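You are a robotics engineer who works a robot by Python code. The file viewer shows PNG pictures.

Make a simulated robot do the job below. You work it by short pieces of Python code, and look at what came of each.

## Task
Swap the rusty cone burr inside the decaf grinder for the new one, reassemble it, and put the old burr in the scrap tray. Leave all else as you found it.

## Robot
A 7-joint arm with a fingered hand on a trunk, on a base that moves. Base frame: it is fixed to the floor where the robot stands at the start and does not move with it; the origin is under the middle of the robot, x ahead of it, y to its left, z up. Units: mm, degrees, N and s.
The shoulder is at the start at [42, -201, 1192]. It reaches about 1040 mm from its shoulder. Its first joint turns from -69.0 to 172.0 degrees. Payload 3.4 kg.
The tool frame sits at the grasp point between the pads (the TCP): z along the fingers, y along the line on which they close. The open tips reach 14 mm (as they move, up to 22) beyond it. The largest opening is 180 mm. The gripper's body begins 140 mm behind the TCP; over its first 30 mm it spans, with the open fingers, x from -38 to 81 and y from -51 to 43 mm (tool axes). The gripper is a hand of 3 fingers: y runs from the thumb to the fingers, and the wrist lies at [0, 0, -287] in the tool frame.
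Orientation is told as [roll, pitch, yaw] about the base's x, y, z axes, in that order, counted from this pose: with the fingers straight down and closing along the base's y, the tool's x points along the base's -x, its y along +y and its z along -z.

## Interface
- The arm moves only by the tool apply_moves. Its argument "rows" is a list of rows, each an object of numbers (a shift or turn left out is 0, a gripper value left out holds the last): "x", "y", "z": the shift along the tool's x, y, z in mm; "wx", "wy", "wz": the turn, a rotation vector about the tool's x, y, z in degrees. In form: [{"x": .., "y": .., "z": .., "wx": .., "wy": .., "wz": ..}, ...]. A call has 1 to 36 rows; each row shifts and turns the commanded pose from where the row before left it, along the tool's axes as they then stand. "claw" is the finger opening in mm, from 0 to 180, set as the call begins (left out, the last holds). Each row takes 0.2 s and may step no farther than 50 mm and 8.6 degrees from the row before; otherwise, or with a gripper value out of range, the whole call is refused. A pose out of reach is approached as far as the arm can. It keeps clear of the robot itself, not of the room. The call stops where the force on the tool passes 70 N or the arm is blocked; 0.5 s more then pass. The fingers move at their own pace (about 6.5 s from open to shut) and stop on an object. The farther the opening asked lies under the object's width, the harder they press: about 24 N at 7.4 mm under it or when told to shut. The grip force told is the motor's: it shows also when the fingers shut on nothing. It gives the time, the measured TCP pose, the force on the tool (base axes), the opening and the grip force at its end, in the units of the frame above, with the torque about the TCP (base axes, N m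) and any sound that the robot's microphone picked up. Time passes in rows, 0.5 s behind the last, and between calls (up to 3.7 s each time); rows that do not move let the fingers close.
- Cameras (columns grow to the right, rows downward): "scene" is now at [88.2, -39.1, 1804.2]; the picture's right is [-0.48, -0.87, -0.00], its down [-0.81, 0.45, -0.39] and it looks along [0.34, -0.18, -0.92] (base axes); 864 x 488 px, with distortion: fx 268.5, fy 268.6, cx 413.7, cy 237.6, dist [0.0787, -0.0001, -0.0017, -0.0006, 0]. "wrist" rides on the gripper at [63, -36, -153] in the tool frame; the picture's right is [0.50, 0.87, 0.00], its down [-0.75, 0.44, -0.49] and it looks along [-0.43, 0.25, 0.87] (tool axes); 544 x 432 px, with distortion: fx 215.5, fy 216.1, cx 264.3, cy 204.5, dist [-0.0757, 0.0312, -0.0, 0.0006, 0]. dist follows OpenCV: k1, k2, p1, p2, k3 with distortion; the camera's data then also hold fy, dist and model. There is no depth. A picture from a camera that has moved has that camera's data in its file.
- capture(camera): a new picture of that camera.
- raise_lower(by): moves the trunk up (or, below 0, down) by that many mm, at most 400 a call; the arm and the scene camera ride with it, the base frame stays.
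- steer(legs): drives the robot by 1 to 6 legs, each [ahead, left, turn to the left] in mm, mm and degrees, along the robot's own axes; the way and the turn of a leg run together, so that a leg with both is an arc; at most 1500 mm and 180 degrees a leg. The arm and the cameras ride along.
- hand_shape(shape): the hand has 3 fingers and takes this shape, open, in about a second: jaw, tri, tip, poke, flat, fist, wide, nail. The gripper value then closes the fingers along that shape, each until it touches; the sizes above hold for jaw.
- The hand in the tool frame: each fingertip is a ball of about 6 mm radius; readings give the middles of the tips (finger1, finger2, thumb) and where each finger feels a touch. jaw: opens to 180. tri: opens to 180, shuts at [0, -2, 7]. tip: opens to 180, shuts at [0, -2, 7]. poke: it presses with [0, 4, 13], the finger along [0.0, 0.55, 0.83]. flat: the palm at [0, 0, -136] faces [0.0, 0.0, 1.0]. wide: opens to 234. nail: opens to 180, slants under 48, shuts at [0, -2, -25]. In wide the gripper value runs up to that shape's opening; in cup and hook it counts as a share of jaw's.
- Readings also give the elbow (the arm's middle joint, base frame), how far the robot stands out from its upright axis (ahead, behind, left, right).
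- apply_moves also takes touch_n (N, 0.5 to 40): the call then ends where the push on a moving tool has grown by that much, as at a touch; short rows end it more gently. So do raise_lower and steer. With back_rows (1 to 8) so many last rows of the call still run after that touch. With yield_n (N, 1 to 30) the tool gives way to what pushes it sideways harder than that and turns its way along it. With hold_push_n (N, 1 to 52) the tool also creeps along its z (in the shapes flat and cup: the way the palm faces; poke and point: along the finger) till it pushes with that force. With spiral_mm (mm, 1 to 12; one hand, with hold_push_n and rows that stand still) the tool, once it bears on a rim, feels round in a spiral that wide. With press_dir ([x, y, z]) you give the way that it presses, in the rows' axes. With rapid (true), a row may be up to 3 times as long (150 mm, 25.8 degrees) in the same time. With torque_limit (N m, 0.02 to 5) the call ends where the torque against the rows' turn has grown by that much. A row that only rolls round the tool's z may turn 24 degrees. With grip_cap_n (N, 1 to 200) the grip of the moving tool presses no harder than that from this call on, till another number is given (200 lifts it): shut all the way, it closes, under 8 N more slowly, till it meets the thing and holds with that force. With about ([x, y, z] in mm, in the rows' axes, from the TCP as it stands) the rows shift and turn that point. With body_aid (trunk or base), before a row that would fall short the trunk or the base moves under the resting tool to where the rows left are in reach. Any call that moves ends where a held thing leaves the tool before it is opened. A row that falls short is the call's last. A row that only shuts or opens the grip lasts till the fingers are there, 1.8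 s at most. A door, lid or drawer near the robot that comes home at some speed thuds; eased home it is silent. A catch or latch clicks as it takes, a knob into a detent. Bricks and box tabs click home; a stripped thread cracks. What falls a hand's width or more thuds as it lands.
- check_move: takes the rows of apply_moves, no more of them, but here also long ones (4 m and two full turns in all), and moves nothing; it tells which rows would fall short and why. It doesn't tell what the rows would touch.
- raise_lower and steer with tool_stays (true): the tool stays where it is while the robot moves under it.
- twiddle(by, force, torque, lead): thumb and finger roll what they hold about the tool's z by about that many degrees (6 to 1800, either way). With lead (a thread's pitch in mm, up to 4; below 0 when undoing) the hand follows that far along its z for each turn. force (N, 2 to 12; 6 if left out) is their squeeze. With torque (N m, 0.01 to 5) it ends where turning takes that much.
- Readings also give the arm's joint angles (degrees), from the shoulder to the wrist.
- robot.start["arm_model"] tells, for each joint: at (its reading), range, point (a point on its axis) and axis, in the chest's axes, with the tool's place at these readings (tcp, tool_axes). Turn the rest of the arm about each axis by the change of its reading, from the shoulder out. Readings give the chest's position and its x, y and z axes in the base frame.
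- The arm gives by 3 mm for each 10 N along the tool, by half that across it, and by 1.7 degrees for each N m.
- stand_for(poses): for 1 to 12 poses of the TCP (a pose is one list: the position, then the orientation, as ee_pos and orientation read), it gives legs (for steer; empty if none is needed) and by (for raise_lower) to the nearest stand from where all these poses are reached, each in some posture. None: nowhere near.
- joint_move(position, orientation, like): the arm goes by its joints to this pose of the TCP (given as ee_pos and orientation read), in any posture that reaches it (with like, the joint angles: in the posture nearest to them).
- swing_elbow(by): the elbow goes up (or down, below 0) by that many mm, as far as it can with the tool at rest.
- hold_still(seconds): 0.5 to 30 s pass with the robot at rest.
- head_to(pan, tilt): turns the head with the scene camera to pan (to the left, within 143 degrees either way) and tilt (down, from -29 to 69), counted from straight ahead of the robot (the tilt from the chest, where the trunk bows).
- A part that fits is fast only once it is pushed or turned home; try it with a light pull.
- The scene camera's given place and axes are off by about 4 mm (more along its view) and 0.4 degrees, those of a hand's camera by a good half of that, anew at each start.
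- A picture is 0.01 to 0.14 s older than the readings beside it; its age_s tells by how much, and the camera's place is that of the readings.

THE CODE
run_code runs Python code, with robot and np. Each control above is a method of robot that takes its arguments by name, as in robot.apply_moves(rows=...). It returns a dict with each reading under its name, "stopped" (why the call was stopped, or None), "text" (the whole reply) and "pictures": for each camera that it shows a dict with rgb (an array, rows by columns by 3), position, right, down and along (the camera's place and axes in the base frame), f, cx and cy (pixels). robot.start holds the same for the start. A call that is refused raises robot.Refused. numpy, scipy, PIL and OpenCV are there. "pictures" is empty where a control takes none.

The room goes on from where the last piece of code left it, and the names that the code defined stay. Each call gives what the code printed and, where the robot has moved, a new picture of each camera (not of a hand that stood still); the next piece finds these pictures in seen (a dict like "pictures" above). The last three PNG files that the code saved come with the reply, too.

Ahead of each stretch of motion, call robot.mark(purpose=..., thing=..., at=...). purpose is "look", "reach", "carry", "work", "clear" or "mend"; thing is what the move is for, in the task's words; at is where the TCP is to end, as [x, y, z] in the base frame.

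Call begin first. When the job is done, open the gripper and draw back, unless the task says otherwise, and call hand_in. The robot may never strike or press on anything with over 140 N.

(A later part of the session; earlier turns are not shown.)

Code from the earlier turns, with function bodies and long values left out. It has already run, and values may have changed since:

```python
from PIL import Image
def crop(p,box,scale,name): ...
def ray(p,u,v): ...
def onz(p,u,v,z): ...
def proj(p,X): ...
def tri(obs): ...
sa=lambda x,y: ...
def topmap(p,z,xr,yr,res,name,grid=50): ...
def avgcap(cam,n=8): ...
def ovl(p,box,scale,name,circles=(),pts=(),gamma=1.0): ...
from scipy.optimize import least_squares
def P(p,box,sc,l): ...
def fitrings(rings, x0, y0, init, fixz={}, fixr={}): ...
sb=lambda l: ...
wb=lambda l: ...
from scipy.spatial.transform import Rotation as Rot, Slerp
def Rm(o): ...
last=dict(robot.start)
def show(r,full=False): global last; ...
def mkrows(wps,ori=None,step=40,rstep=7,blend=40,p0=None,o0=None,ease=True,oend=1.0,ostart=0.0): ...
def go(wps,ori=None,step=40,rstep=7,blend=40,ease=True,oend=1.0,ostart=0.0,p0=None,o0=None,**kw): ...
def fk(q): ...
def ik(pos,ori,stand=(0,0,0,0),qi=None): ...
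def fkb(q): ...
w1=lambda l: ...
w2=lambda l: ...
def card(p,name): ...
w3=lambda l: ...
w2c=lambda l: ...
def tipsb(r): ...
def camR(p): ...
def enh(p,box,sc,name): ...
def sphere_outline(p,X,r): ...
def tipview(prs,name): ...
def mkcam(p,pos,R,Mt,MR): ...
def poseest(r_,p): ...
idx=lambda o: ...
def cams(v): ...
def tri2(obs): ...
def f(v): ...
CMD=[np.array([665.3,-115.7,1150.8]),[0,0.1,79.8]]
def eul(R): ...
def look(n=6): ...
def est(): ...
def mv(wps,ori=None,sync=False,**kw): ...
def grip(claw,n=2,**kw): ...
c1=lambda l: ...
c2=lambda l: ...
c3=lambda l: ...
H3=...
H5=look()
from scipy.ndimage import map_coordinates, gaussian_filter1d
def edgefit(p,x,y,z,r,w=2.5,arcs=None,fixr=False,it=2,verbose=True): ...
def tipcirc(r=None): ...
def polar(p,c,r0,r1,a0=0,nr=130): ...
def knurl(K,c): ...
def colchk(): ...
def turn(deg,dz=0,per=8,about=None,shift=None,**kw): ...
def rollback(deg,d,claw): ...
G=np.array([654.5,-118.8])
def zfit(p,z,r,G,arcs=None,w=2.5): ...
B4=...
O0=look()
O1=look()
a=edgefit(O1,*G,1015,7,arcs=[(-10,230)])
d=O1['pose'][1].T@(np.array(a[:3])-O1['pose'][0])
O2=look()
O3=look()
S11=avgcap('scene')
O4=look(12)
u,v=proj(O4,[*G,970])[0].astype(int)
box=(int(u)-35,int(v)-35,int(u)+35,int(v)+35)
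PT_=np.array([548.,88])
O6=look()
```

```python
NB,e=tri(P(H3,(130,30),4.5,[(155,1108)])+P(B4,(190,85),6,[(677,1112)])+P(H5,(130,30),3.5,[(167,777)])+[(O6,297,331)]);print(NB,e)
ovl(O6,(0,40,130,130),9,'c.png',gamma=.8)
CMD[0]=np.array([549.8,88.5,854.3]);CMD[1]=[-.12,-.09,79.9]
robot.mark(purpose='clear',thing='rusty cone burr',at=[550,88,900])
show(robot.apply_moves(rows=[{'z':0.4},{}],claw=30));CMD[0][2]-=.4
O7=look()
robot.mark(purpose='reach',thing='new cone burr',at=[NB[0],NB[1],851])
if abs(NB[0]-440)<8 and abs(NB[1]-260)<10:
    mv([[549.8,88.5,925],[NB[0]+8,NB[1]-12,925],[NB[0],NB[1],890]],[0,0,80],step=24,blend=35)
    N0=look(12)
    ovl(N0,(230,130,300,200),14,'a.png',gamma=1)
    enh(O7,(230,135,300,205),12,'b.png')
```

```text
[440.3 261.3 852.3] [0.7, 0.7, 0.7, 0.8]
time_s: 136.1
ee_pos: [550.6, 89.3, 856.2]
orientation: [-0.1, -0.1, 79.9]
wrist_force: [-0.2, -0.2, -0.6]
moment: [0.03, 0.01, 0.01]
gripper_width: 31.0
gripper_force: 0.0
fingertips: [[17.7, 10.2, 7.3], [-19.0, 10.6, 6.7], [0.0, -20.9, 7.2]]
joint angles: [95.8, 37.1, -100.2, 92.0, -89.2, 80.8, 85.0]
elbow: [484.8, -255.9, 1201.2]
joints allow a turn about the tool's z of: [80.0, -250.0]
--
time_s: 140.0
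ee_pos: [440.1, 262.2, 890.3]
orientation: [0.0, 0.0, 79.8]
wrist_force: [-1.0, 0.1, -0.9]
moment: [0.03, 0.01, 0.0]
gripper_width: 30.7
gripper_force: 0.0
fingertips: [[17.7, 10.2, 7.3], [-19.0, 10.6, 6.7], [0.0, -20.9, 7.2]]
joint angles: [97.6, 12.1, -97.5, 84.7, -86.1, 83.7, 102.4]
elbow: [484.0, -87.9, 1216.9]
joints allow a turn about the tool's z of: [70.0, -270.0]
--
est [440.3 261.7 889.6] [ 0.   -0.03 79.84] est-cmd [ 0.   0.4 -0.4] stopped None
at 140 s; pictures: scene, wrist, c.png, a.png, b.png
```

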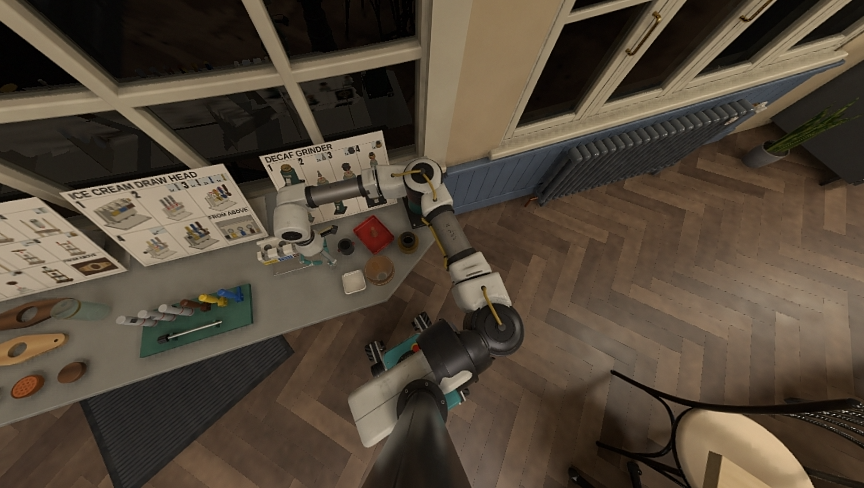

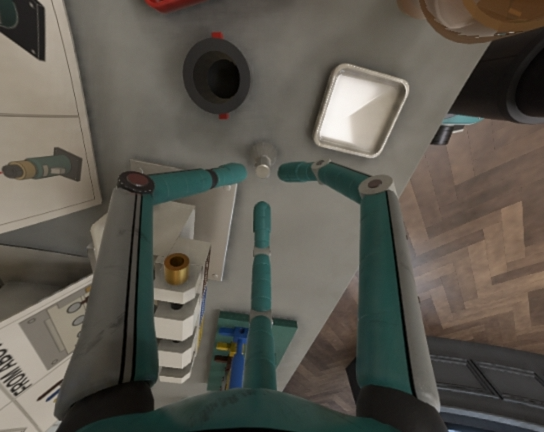

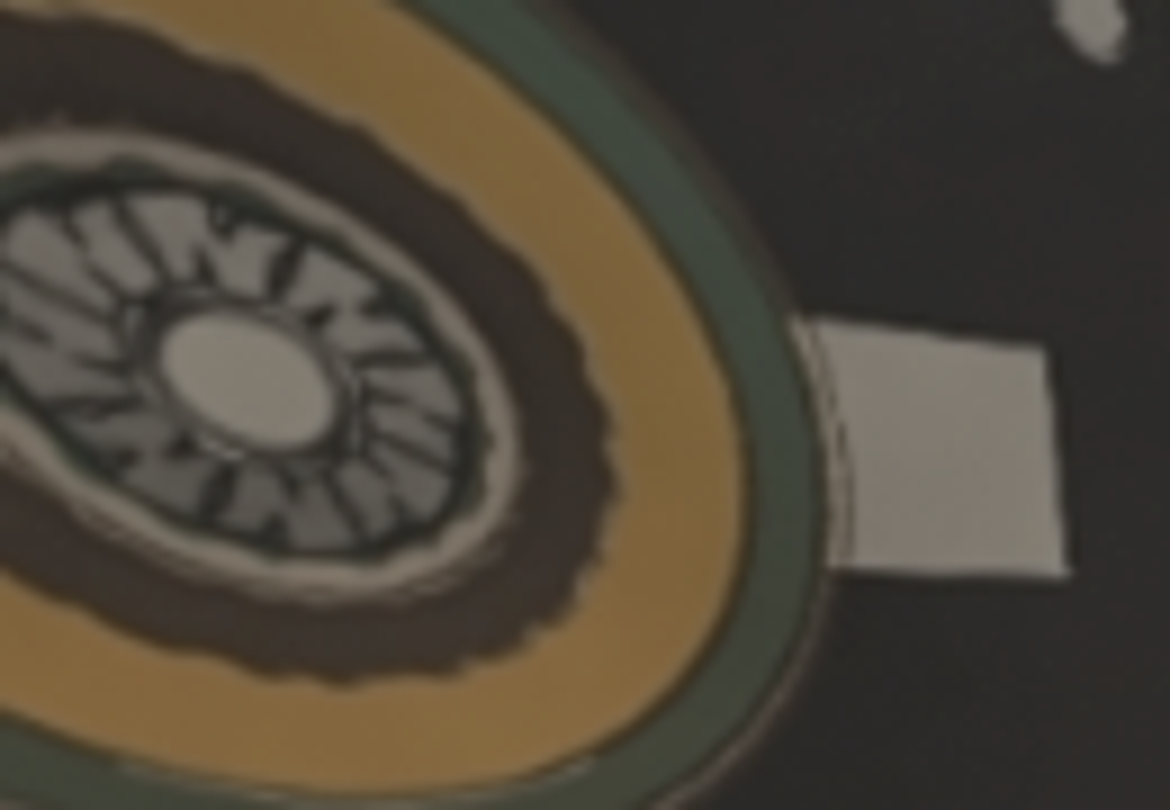

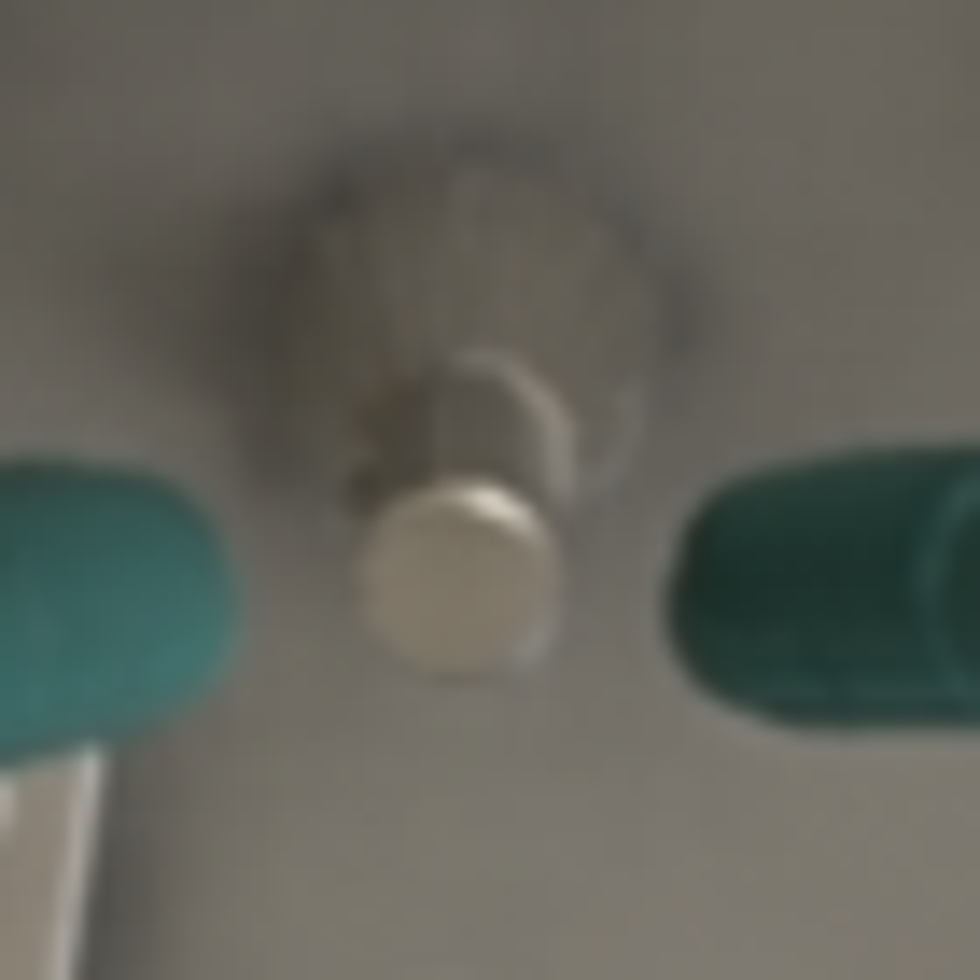

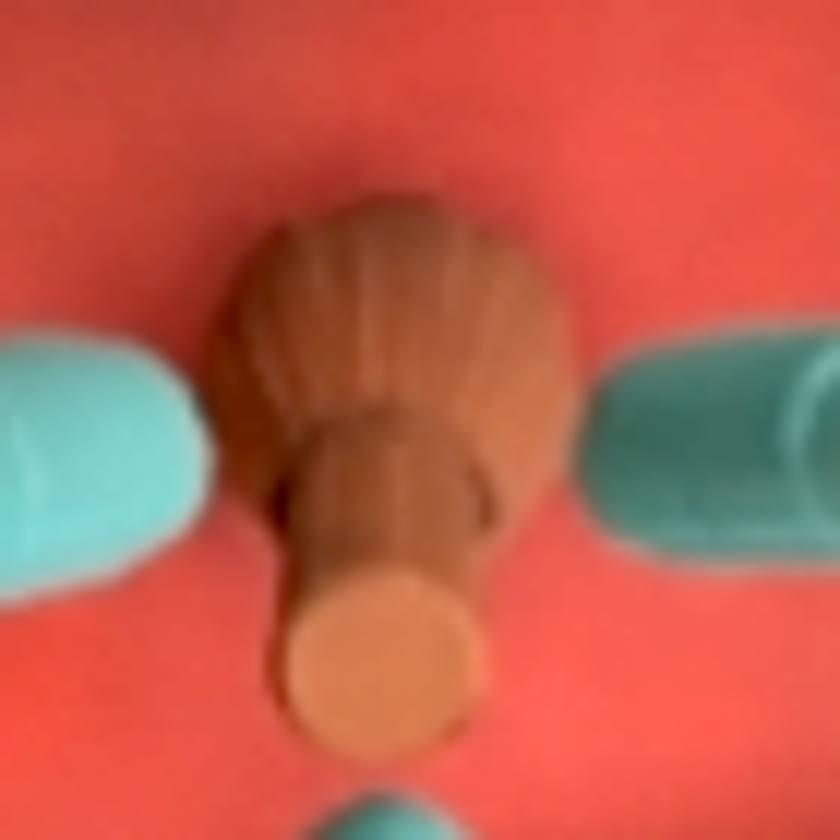

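```python
a=edgefit(N0,440.3,261.3,853.5,6.9)
CMD[0]=np.array([440.3,261.6,889.7]);CMD[1]=[0,-.02,79.9]
mv([[a[0],a[1],868],[a[0],a[1],849.5]],[0,0,80],step=8,claw=24)
N1=look(16);a=edgefit(N1,a[0],a[1],853.5,6.9);d=N1['pose'][1].T@(np.array(a[:3])-N1['pose'][0]);print(d)
bx_=(230,135,300,205)
Image.fromarray(np.hstack([enh(N1,bx_,10,None),enh(O1,bx_,10,None)])).save('a.png')
ovl(N1,bx_,12,'b.png',[a,(a[0],a[1],800,15.5)])
```

```text
circle [440.36 260.88 853.5    6.68] mad 0.12
time_s: 142.0
ee_pos: [440.3, 260.1, 849.4]
orientation: [0.0, 0.0, 79.8]
wrist_force: [-0.5, -0.2, -1.0]
moment: [0.01, -0.01, 0.01]
gripper_width: 24.2
gripper_force: 0.0
fingertips: [[15.6, 9.2, 6.8], [-16.1, 9.2, 6.8], [-0.2, -18.2, 6.6]]
joint angles: [94.5, 11.9, -99.4, 84.2, -88.8, 80.9, 102.4]
elbow: [484.3, -92.2, 1197.4]
joints allow a turn about the tool's z of: [70.0, -270.0]
--
est [440.3 259.6 848.4] [-0.02 -0.01 79.85] est-cmd [-0.1 -1.3 -1.1] stopped None
circle [440.12 259.42 853.5    6.78] mad 0.15
[ 0.16730738  0.11594222 -5.05319511]
at 142 s; pictures: scene, wrist, a.png, b.png
```

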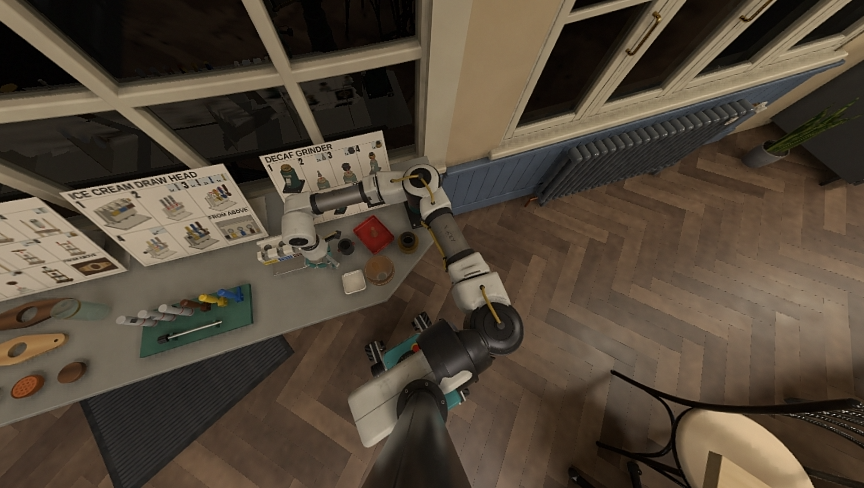

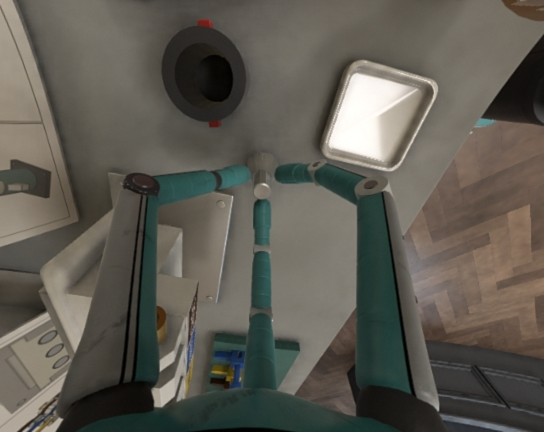

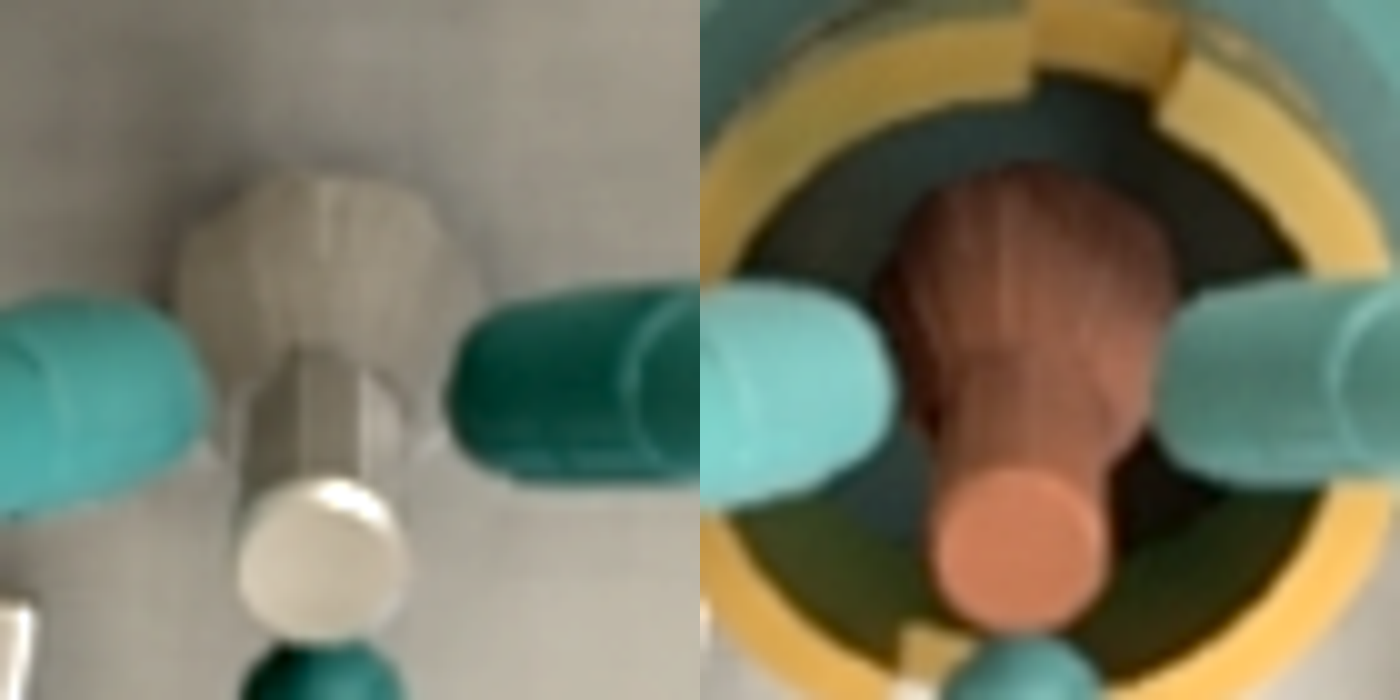

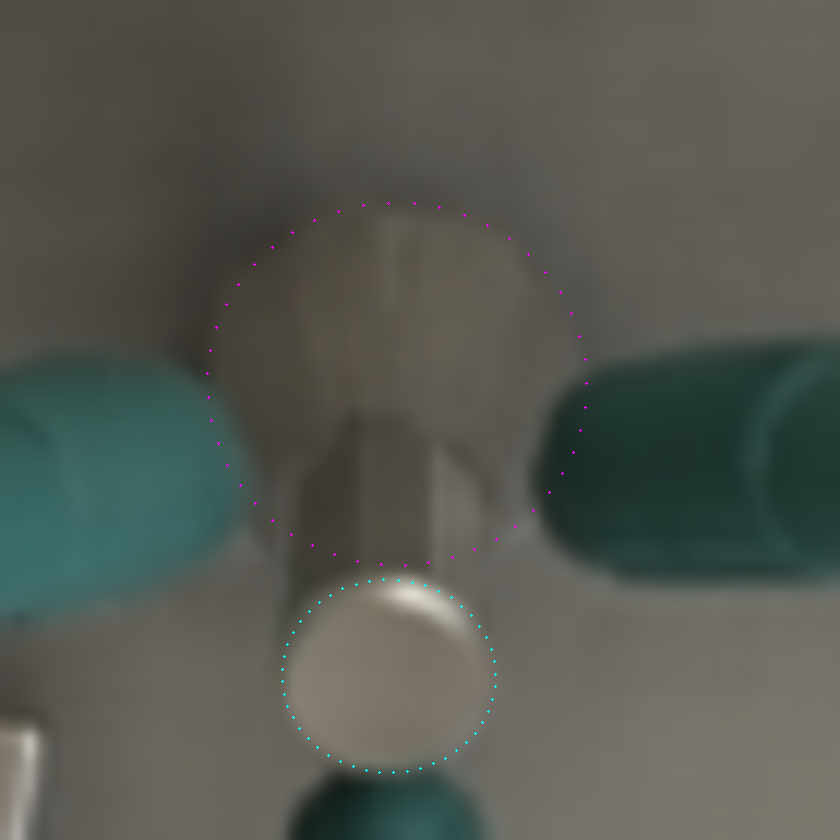

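```python
show(robot.apply_moves(rows=[{},{},{}],claw=3,grip_cap_n=13));print(tipcirc())
N2=look()
CMD[0]=np.array([440.3,260.0,848.8]);CMD[1]=[0,0,79.9]
robot.mark(purpose='carry',thing='new cone burr',at=[*G,1010])
if len(last.get('touch',[]))==3:
    mv([[440.3,260,960],[570,30,1066],[654.2,-118.7,1066],[654.2,-118.7,1044]],[0,0,80],step=26,blend=60)
    N3=look(16);S12=avgcap('scene')
    b_=(215,110,315,210)
    Image.fromarray(np.hstack([enh(N2,b_,7,None),enh(N3,b_,7,None)])).save('a.png')
    ovl(S12,(395,135,450,235),11,'c.png',gamma=.7)
```

```text
time_s: 143.6
ee_pos: [441.0, 260.2, 849.1]
orientation: [0.0, 0.0, 79.8]
wrist_force: [0.5, 0.5, 0.1]
mean force: [0.08, 0.03, 0.14]
moment: [-0.03, -0.01, 0.03]
gripper_width: 11.1
gripper_force: 13.0
fingertips: [[9.1, 5.9, 6.8], [-9.1, 5.2, 6.6], [-0.1, -9.7, 5.4]]
touch: [[6.2, 3.9, 6.8], [-6.7, 4.3, 7.1], [0.2, -5.4, 6.1]]
joint angles: [94.5, 11.9, -99.4, 84.2, -88.8, 80.9, 102.4]
elbow: [484.3, -92.2, 1197.4]
joints allow a turn about the tool's z of: [70.0, -270.0]
--
(array([0.2, 0.6]), 10.3)
time_s: 149.4
ee_pos: [654.1, -117.4, 1045.2]
orientation: [-0.2, 0.2, 80.3]
wrist_force: [-0.2, 0.2, -1.8]
moment: [-0.01, -0.02, -0.03]
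gripper_width: 10.7
gripper_force: 13.4
fingertips: [[9.2, 5.5, 7.2], [-9.1, 5.2, 6.6], [0.2, -11.5, 7.6]]
touch: [[6.7, 2.8, 7.1], [-5.8, 3.6, 6.9], [-0.2, -6.9, 5.7]]
joint angles: [110.4, 56.7, -93.3, 81.1, -83.2, 101.7, 54.6]
elbow: [427.3, -379.2, 1259.7]
joints allow a turn about the tool's z of: [120.0, -220.0]
--
est [ 654.4 -117.9 1044.7] [-0.14  0.19 80.33] est-cmd [0.2 0.8 0.7] stopped None
at 149 s; pictures: scene, wrist, a.png, c.png
```

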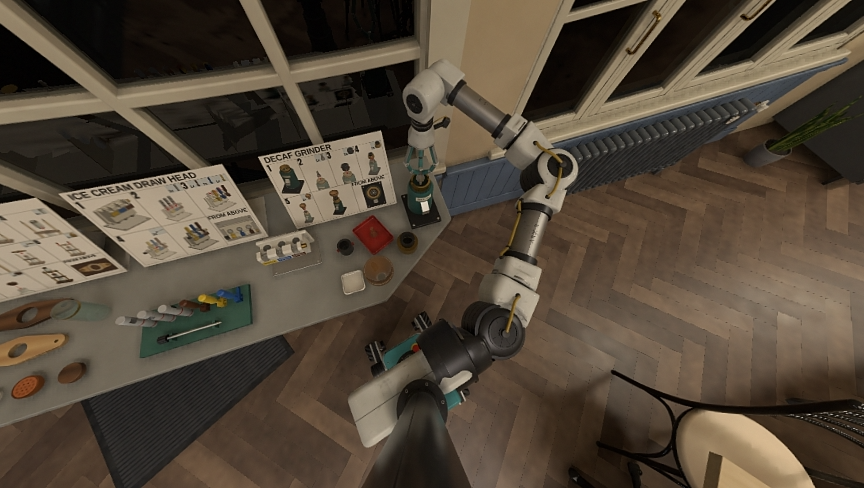

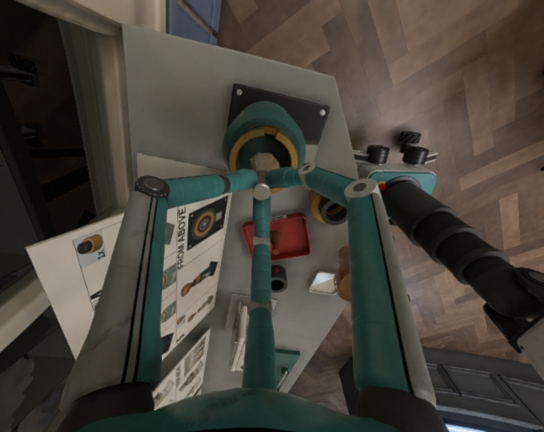

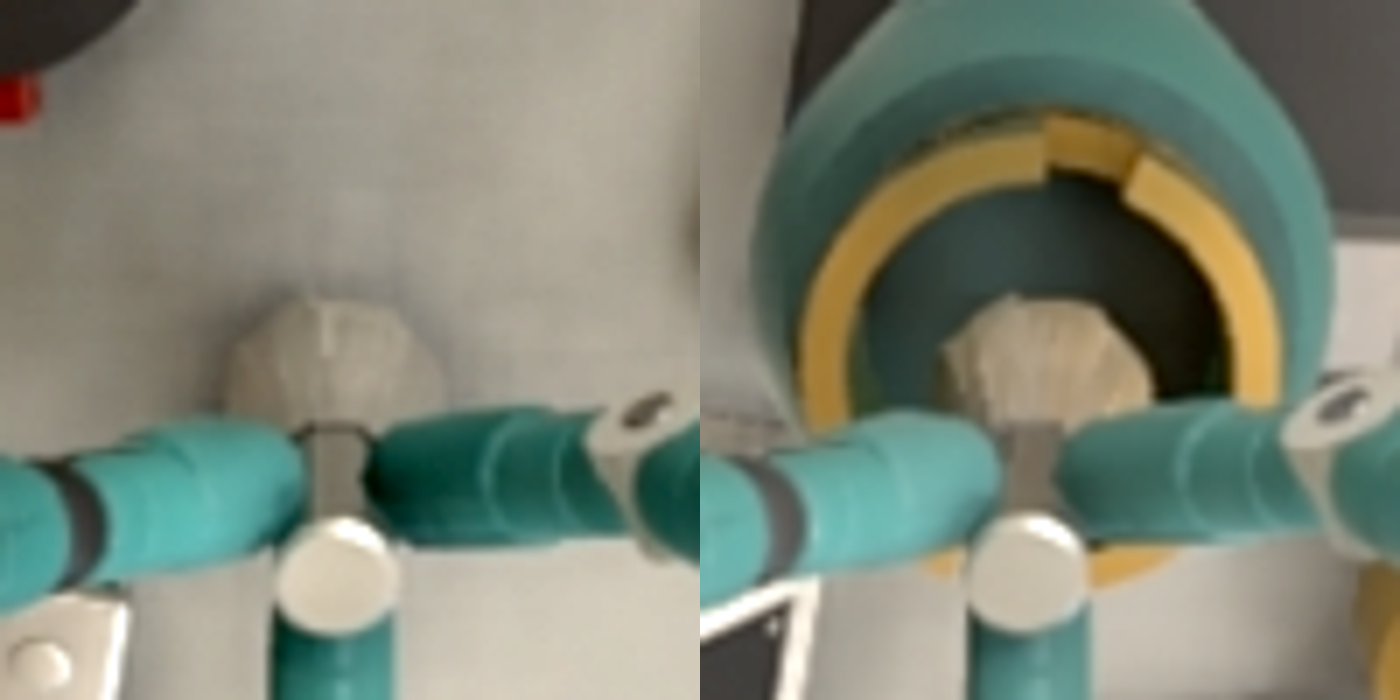

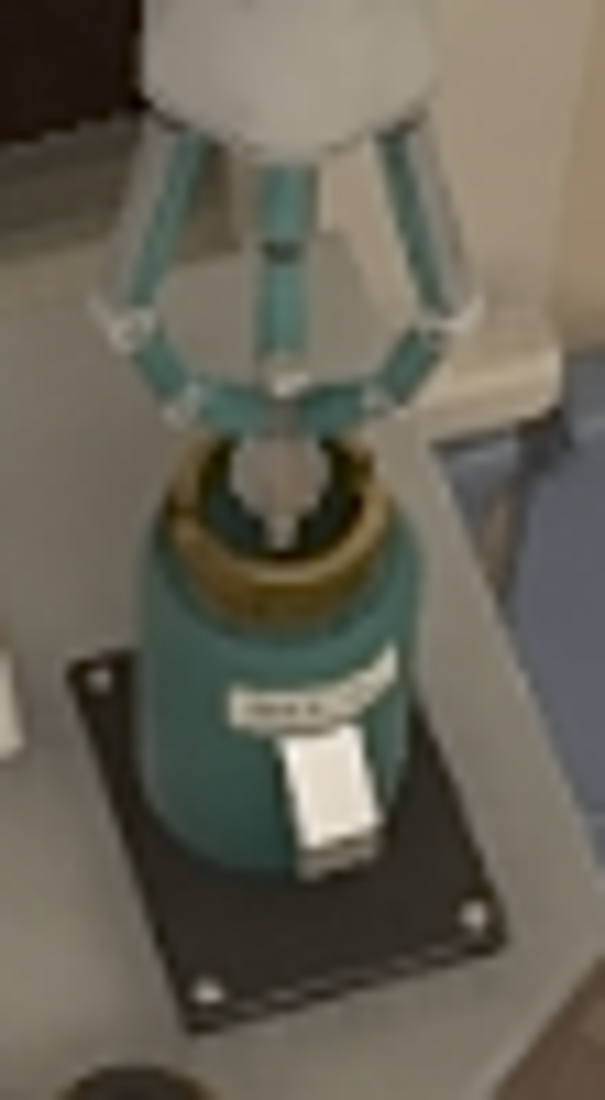

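```python
def neck(p,verbose=False):
    x,y=G
    arcs=[(235,262),(296,345)] 
    a=edgefit(p,x,y,987,28.35,arcs=[(215,262),(296,365)] if p['pose'][0][2]>1035 else [(225,262),(296,355)],fixr=True,verbose=verbose)
    return np.array(a[:2])
def sil(p,c,z,a0=210,a1=372):
    im=p['rgb'].astype(float);im=im[...,0];out=[]
    A=np.arange(a0,a1,2.)
    for t in np.radians(A):
        rr=np.linspace(12,19.5,76);uv=proj(p,np.stack([c[0]+rr*np.cos(t),c[1]+rr*np.sin(t),z+0*rr],1))
        g=gaussian_filter1d(map_coordinates(im,[uv[:,1],uv[:,0]],order=3),4,order=1,mode='nearest');out.append(rr[np.argmin(g)])
    return A,np.array(out)
def burr(p,zb,a0=212,a1=370,R=None,n=8):
    c=p['pose'][0][:2];A,r_=sil(p,c,zb,a0,a1);t=np.radians(A)
    M=np.stack([np.cos(t),np.sin(t),np.cos(n*t),np.sin(n*t),np.ones_like(t)],1)
    v=least_squares(lambda v:np.r_[M@v-r_,0 if R is None else 100*(v[4]-R)],[0,0,0,0,R or 15.5],loss='soft_l1',f_scale=.3).x
    top=edgefit(p,*c,zb+54.5,6.8,verbose=False);nk=neck(p)
    print('neck',nk.round(2),'base-neck',(c+v[:2]-nk).round(2),'R',v[4].round(2),'top-neck',(np.array(top[:2])-nk).round(2),'tcp-neck',(c-nk).round(2),'flute amp,phase',np.hypot(v[2],v[3]).round(2),round(np.degrees(np.arctan2(v[3],v[2]))/n%(360/n),1))
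    return c+v[:2],np.array(top[:2]),nk
ims=[]
for p,zb in ((O0,960.5),(O1,960.5),(O2,960.2),(O3,1011.3),(N3,994.8)):
    b,t_,nk=burr(p,zb,R=15.5);burr(p,zb);burr(p,zb,n=10,R=15.5)
    ims.append((255*(polar(p,(*b,zb),8,20,110,120)/255.)**.6).astype(np.uint8))
Image.fromarray(np.vstack(ims)).save('a.png')
```

```text
neck [ 653.9  -117.78] base-neck [-1.98  0.7 ] R 15.5 top-neck [-0.33 -0.88] tcp-neck [-0.1  -0.05] flute amp,phase 0.22 20.3
neck [ 653.9  -117.78] base-neck [-1.45 -0.57] R 14.43 top-neck [-0.33 -0.88] tcp-neck [-0.1  -0.05] flute amp,phase 0.08 21.4
neck [ 653.9  -117.78] base-neck [-1.92  0.71] R 15.5 top-neck [-0.33 -0.88] tcp-neck [-0.1  -0.05] flute amp,phase 0.41 24.4
neck [ 653.57 -118.06] base-neck [-1.92  0.63] R 15.5 top-neck [-0.19 -0.82] tcp-neck [-0.43 -0.33] flute amp,phase 0.25 12.7
neck [ 653.57 -118.06] base-neck [-1.12 -1.73] R 13.46 top-neck [-0.19 -0.82] tcp-neck [-0.43 -0.33] flute amp,phase 0.3 6.6
neck [ 653.57 -118.06] base-neck [-1.98  0.66] R 15.5 top-neck [-0.19 -0.82] tcp-neck [-0.43 -0.33] flute amp,phase 0.22 31.0
neck [ 653.91 -117.55] base-neck [-1.37  0.3 ] R 15.5 top-neck [-0.11 -0.75] tcp-neck [ 0.15 -1.12] flute amp,phase 0.18 17.8
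neck [ 653.91 -117.55] base-neck [-0.96 -1.46] R 13.95 top-neck [-0.11 -0.75] tcp-neck [ 0.15 -1.12] flute amp,phase 0.14 10.3
neck [ 653.91 -117.55] base-neck [-1.51  0.29] R 15.5 top-neck [-0.11 -0.75] tcp-neck [ 0.15 -1.12] flute amp,phase 0.3 26.6
neck [ 653.7  -117.56] base-neck [-0.02 -1.56] R 15.5 top-neck [ 0.1 -1. ] tcp-neck [-0.04 -1.5 ] flute amp,phase 0.48 13.2
neck [ 653.7  -117.56] base-neck [-0.03 -1.52] R 15.53 top-neck [ 0.1 -1. ] tcp-neck [-0.04 -1.5 ] flute amp,phase 0.48 13.3
neck [ 653.7  -117.56] base-neck [ 0.01 -1.49] R 15.5 top-neck [ 0.1 -1. ] tcp-neck [-0.04 -1.5 ] flute amp,phase 0.17 2.1
neck [ 654.   -118.17] base-neck [-0.4   0.69] R 15.5 top-neck [0.54 1.07] tcp-neck [0.44 0.3 ] flute amp,phase 0.38 37.0
neck [ 654.   -118.17] base-neck [-0.29 -0.12] R 14.83 top-neck [0.54 1.07] tcp-neck [0.44 0.3 ] flute amp,phase 0.43 36.0
neck [ 654.   -118.17] base-neck [-0.6  0.7] R 15.5 top-neck [0.54 1.07] tcp-neck [0.44 0.3 ] flute amp,phase 0.21 17.5
at 149 s; pictures: a.png
```

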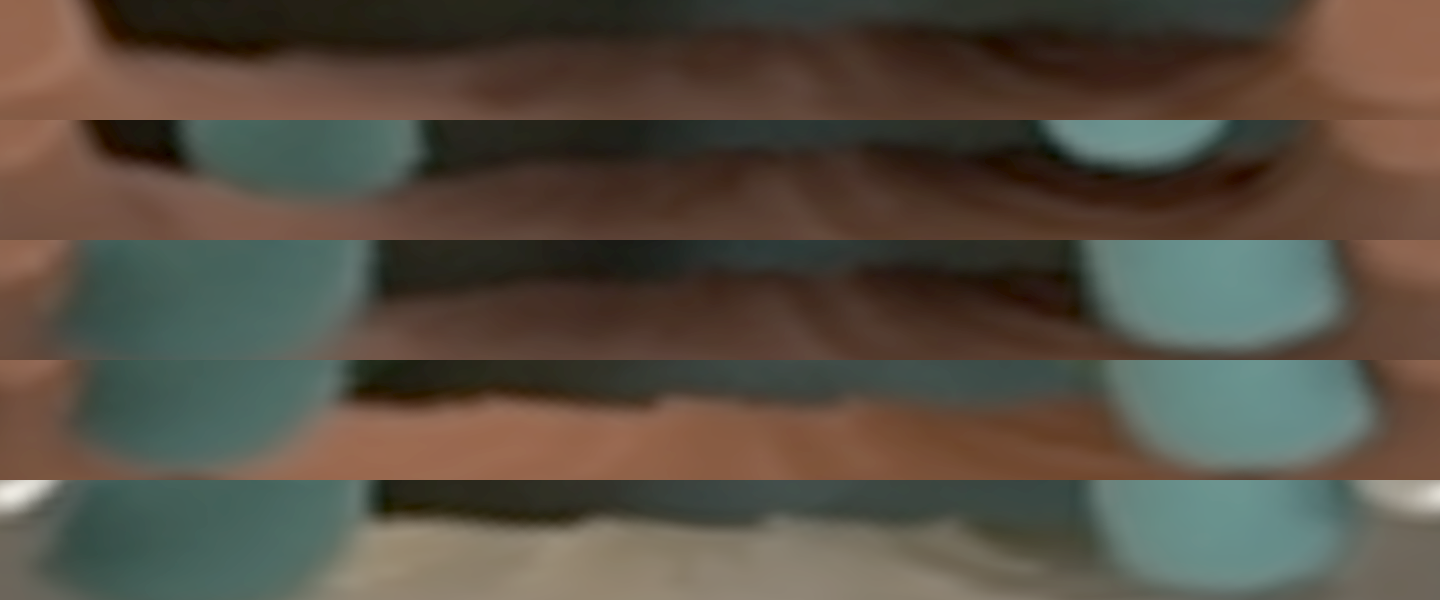

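```python
def place(p,base,axis,tgt,dyaw):
    pos,R=p['pose'];axis=np.array(axis,float)/np.linalg.norm(axis)
    Q=Rot.from_euler('z',dyaw,degrees=True).as_matrix()@Rot.from_rotvec(np.cross(axis,[0,0,1])).as_matrix()
    CMD[0]=pos.copy();CMD[1]=list(eul(R))
    return np.array(tgt)+Q@(pos-np.array(base)),list(eul(Q@R))
b,t_,nk=burr(N3,994.8,R=15.5)
pp,oo=place(N3,[*b,994.8],[0.95,-0.1,54.5],[*(nk+[0.15,-0.85]),982],20.5);print(pp,oo)
mv([pp],oo,step=4,rstep=4)
N4=look(16)
def neck(p,verbose=False):
    dy=eul(p['pose'][1])[2]-80
    A=[a for a in np.arange(222+dy,358+dy,3) if not (262<a%360<295 or 82<a%360<115)]
    a=edgefit(p,*G,987,28.35,arcs=[(a,a+1) for a in A],fixr=True,verbose=verbose);return np.array(a[:2])
zb=N4['pose'][0][2]-49.9
b,t_,nk=burr(N4,zb,232,390,R=15.5)
ovl(N4,(215,110,315,210),11,'b.png',[(*nk,987,28.35),(*b,zb,15.5),(*t_,zb+54.5,6.8)],gamma=.6)
Image.fromarray(np.vstack([ims[3],(255*(polar(N4,(*b,zb),8,20,110,120)/255.)**.6).astype(np.uint8)])).save('a.png')
```

```text
neck [ 654.   -118.17] base-neck [-0.4   0.69] R 15.5 top-neck [0.54 1.07] tcp-neck [0.44 0.3 ] flute amp,phase 0.38 37.0
[ 654.23056669 -119.30701405 1031.91011379] [np.float64(-1.1437369358197318), np.float64(0.12374854815483739), np.float64(100.82736053714753)]
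time_s: 151.5
ee_pos: [655.7, -118.1, 1034.0]
orientation: [-1.0, -0.3, 100.6]
wrist_force: [0.8, 0.2, -0.1]
moment: [-0.05, 0.0, 0.02]
gripper_width: 10.6
gripper_force: 12.8
fingertips: [[9.0, 5.1, 6.4], [-8.5, 4.0, 7.2], [0.2, -11.5, 7.6]]
touch: [[5.8, 2.8, 8.2], [-6.0, 2.8, 7.2], [0.1, -7.1, 7.1]]
joint angles: [108.6, 58.0, -92.3, 82.7, -84.2, 100.0, 34.7]
elbow: [427.6, -389.1, 1253.8]
joints allow a turn about the tool's z of: [140.0, -200.0]
--
est [ 655.6 -118.7 1033. ] [ -1.02  -0.28 100.62] est-cmd [1.3 0.6 1.1] stopped None
neck [ 654.14 -117.93] base-neck [0.9  0.12] R 15.5 top-neck [1.03 0.12] tcp-neck [ 1.44 -0.74] flute amp,phase 0.35 15.8
at 152 s; pictures: scene, wrist, b.png, a.png
```

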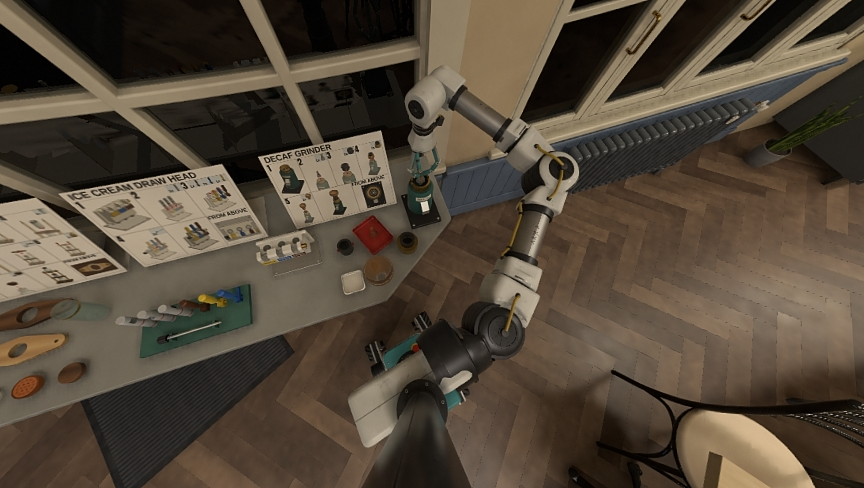

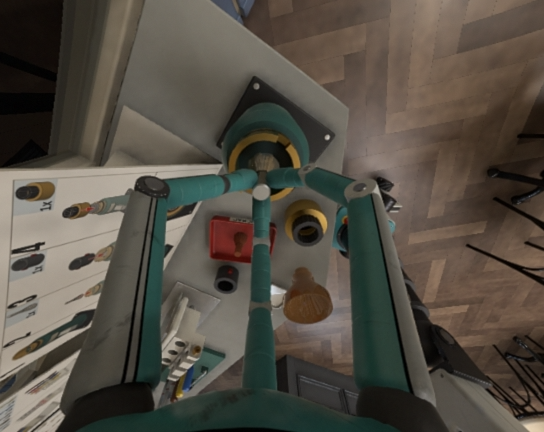

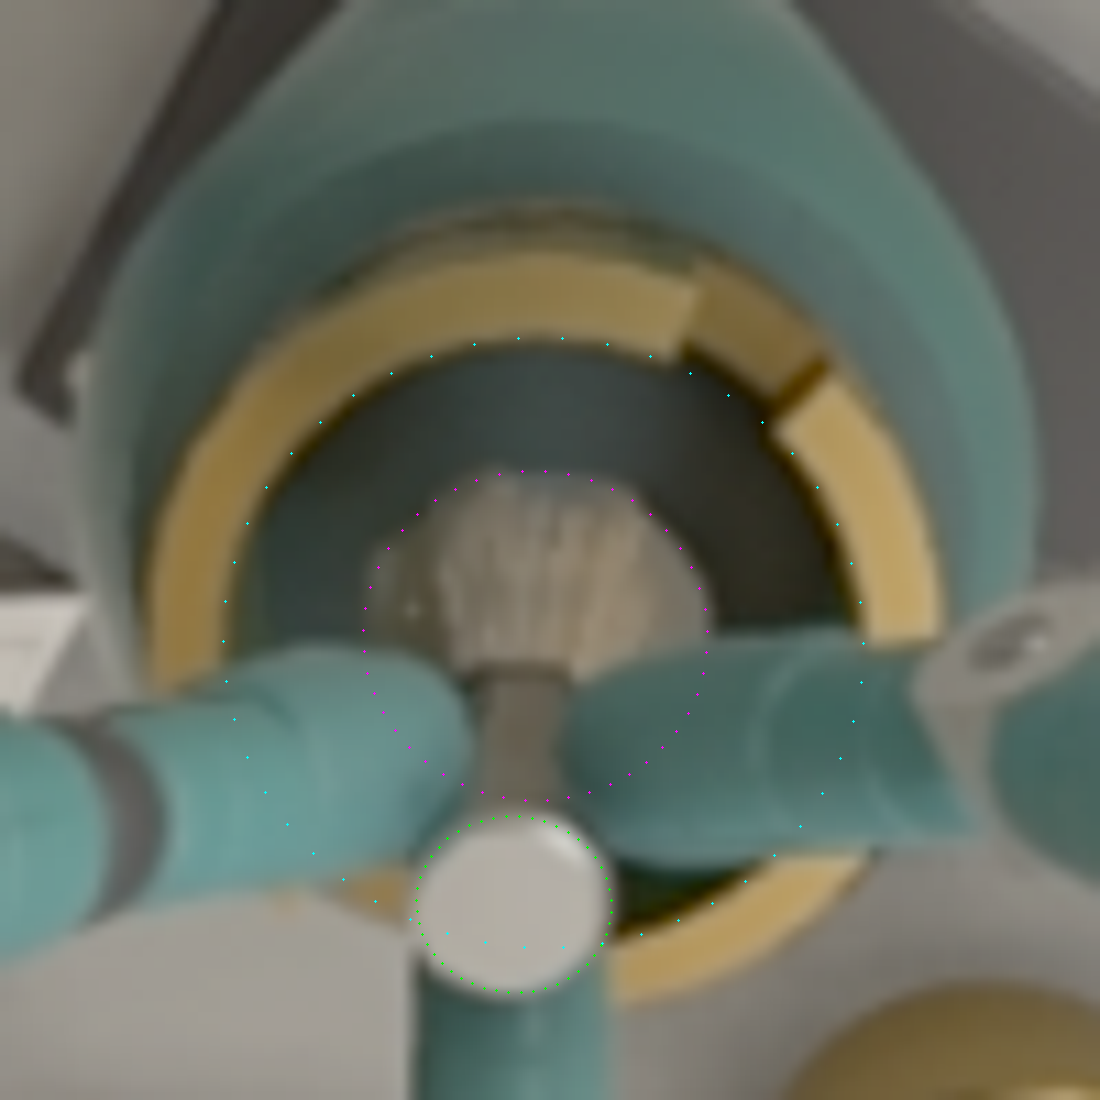

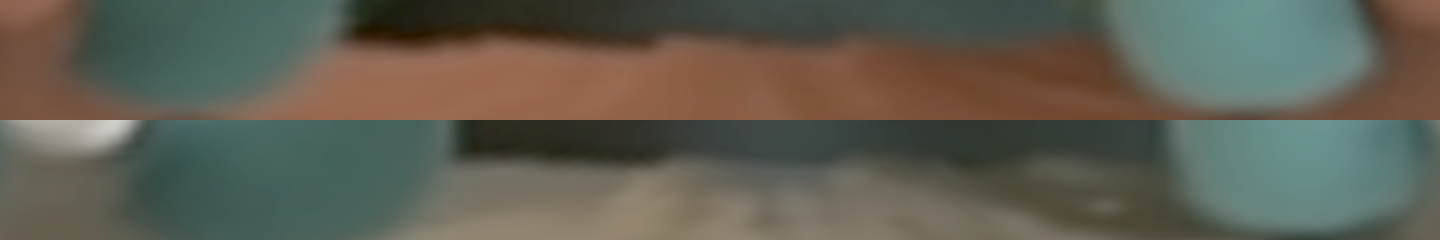

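```python
def rel(ds,**kw):
    R=Rm(CMD[1]);rows=[dict(zip('xyz',[float(v) for v in R.T@np.array(d,float)])) for d in ds]
    r=show(robot.apply_moves(rows=rows,**kw));pos,e=est();print('est',pos.round(1),e.round(2));CMD[0]=pos;CMD[1]=list(e);return r
CMD[1]=[-1.05,-.2,100.65]
rel([[-0.5,-0.8,-1]]+[[0,0,-1.5]]*18,touch_n=2.5)
N5=look(12);zb=N5['pose'][0][2]-49.9
b,t_,nk=burr(N5,zb,232,390,R=15.5)
ovl(N5,(215,110,315,210),9,'b.png',[(*nk,987,28.35),(*b,zb,15.5),(*t_,zb+54.5,6.8)],gamma=.6)
```

```text
time_s: 153.9
ee_pos: [653.4, -117.6, 1022.8]
orientation: [-0.9, -0.2, 100.6]
wrist_force: [1.0, 0.2, 0.0]
moment: [0.01, -0.04, -0.02]
gripper_width: 10.7
gripper_force: 13.0
fingertips: [[9.0, 5.1, 6.4], [-8.5, 4.0, 7.2], [0.2, -11.5, 7.6]]
touch: [[6.4, 3.4, 5.9], [-5.4, 2.6, 7.4], [0.1, -6.8, 7.1]]
joint angles: [107.7, 58.4, -92.4, 83.3, -84.6, 99.1, 34.8]
elbow: [424.5, -389.3, 1249.6]
joints allow a turn about the tool's z of: [140.0, -200.0]
stopped in row 10: the force on the tool changed by as much as was asked; the commanded pose now lies on the row's line, as far along as the tool got
--
est [ 654.2 -118.9 1021.9] [ -0.93  -0.21 100.56]
neck [ 653.38 -117.42] base-neck [-0.67 -0.85] R 15.5 top-neck [ 0.8  -0.36] tcp-neck [ 0.82 -1.44] flute amp,phase 0.71 6.5
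at 154 s; pictures: scene, wrist, b.png
```

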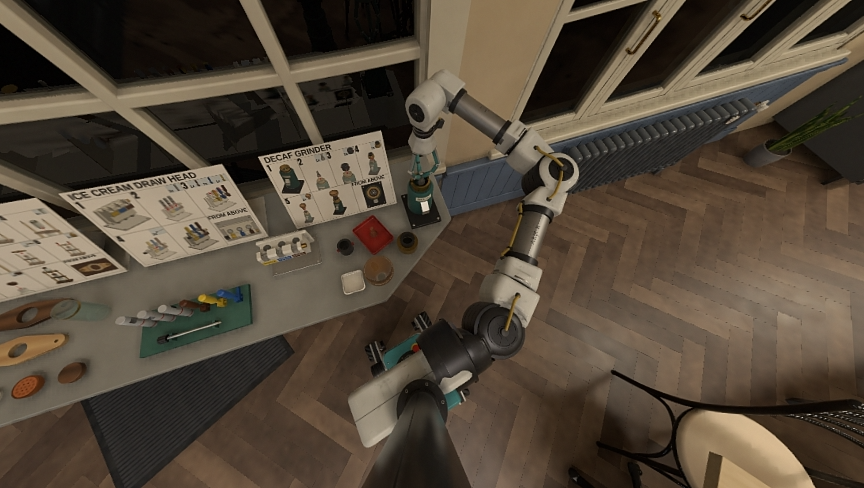

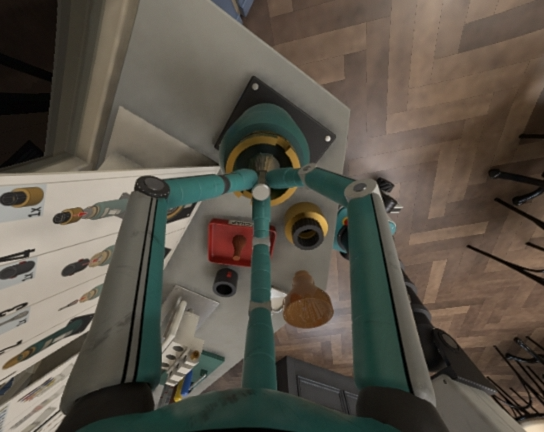

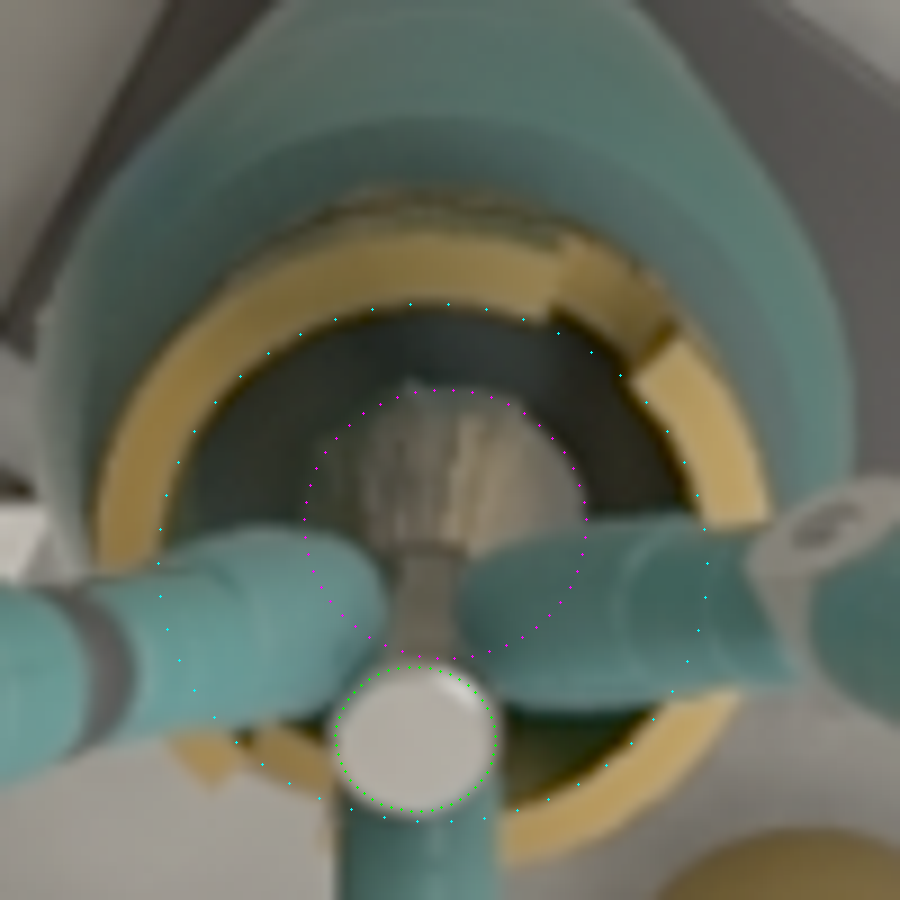

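```python
def spin(deg,pt,per=3,tail=0,**kw):
    R=Rm(CMD[1]);ax=R.T@np.array([0,0,1.]);n=int(np.ceil(abs(deg)/per))
    rows=[dict(zip(['wx','wy','wz'],[float(v) for v in ax*deg/n]))]*n+[{}]*tail
    r=show(robot.apply_moves(rows=rows,about=[float(v) for v in R.T@(np.array(pt)-CMD[0])],**kw));pos,e=est();print('est',pos.round(1),e.round(2));CMD[0]=pos;CMD[1]=list(e);return r
robot.mark(purpose='work',thing='new cone burr onto its square shaft',at=[*G,1010])
spin(-48,[*(CMD[0][:2]+[-0.35,0.85]),CMD[0][2]],per=2.5,tail=4,hold_push_n=2.5)
N6=look(12);zb=N6['pose'][0][2]-49.9
b,t_,nk=burr(N6,zb,186,342,R=15.5)
ovl(N6,(215,110,315,210),9,'b.png',[(*nk,987,28.35),(*b,zb,15.5),(*t_,zb+54.5,6.8)],gamma=.6)
Image.fromarray(np.vstack([ims[3],(255*(polar(N6,(*b,zb),8,20,110,120)/255.)**.6).astype(np.uint8)])).save('a.png')
```

```text
time_s: 159.1
ee_pos: [655.4, -118.8, 1010.5]
orientation: [-1.1, -0.2, 52.9]
wrist_force: [0.1, 0.1, -1.7]
mean force: [-0.1, 0.81, -1.09]
moment: [0.04, -0.01, 0.02]
gripper_width: 10.7
gripper_force: 13.2
fingertips: [[9.0, 5.1, 6.4], [-8.5, 4.0, 7.2], [0.2, -11.5, 7.6]]
touch: [[6.4, 3.1, 6.8], [-6.0, 2.6, 7.2], [-0.2, -7.0, 6.6]]
joint angles: [106.4, 58.3, -92.1, 84.0, -85.8, 98.7, 83.2]
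elbow: [425.8, -386.8, 1243.4]
joints allow a turn about the tool's z of: [90.0, -250.0]
--
est [ 654.2 -119.3 1010. ] [-1.1  -0.25 52.87]
neck [ 654.66 -118.31] base-neck [-0.12  0.39] R 15.5 top-neck [ 0.03 -0.34] tcp-neck [-0.43 -1.01] flute amp,phase 0.39 12.5
at 159 s; pictures: scene, wrist, b.png, a.png
```

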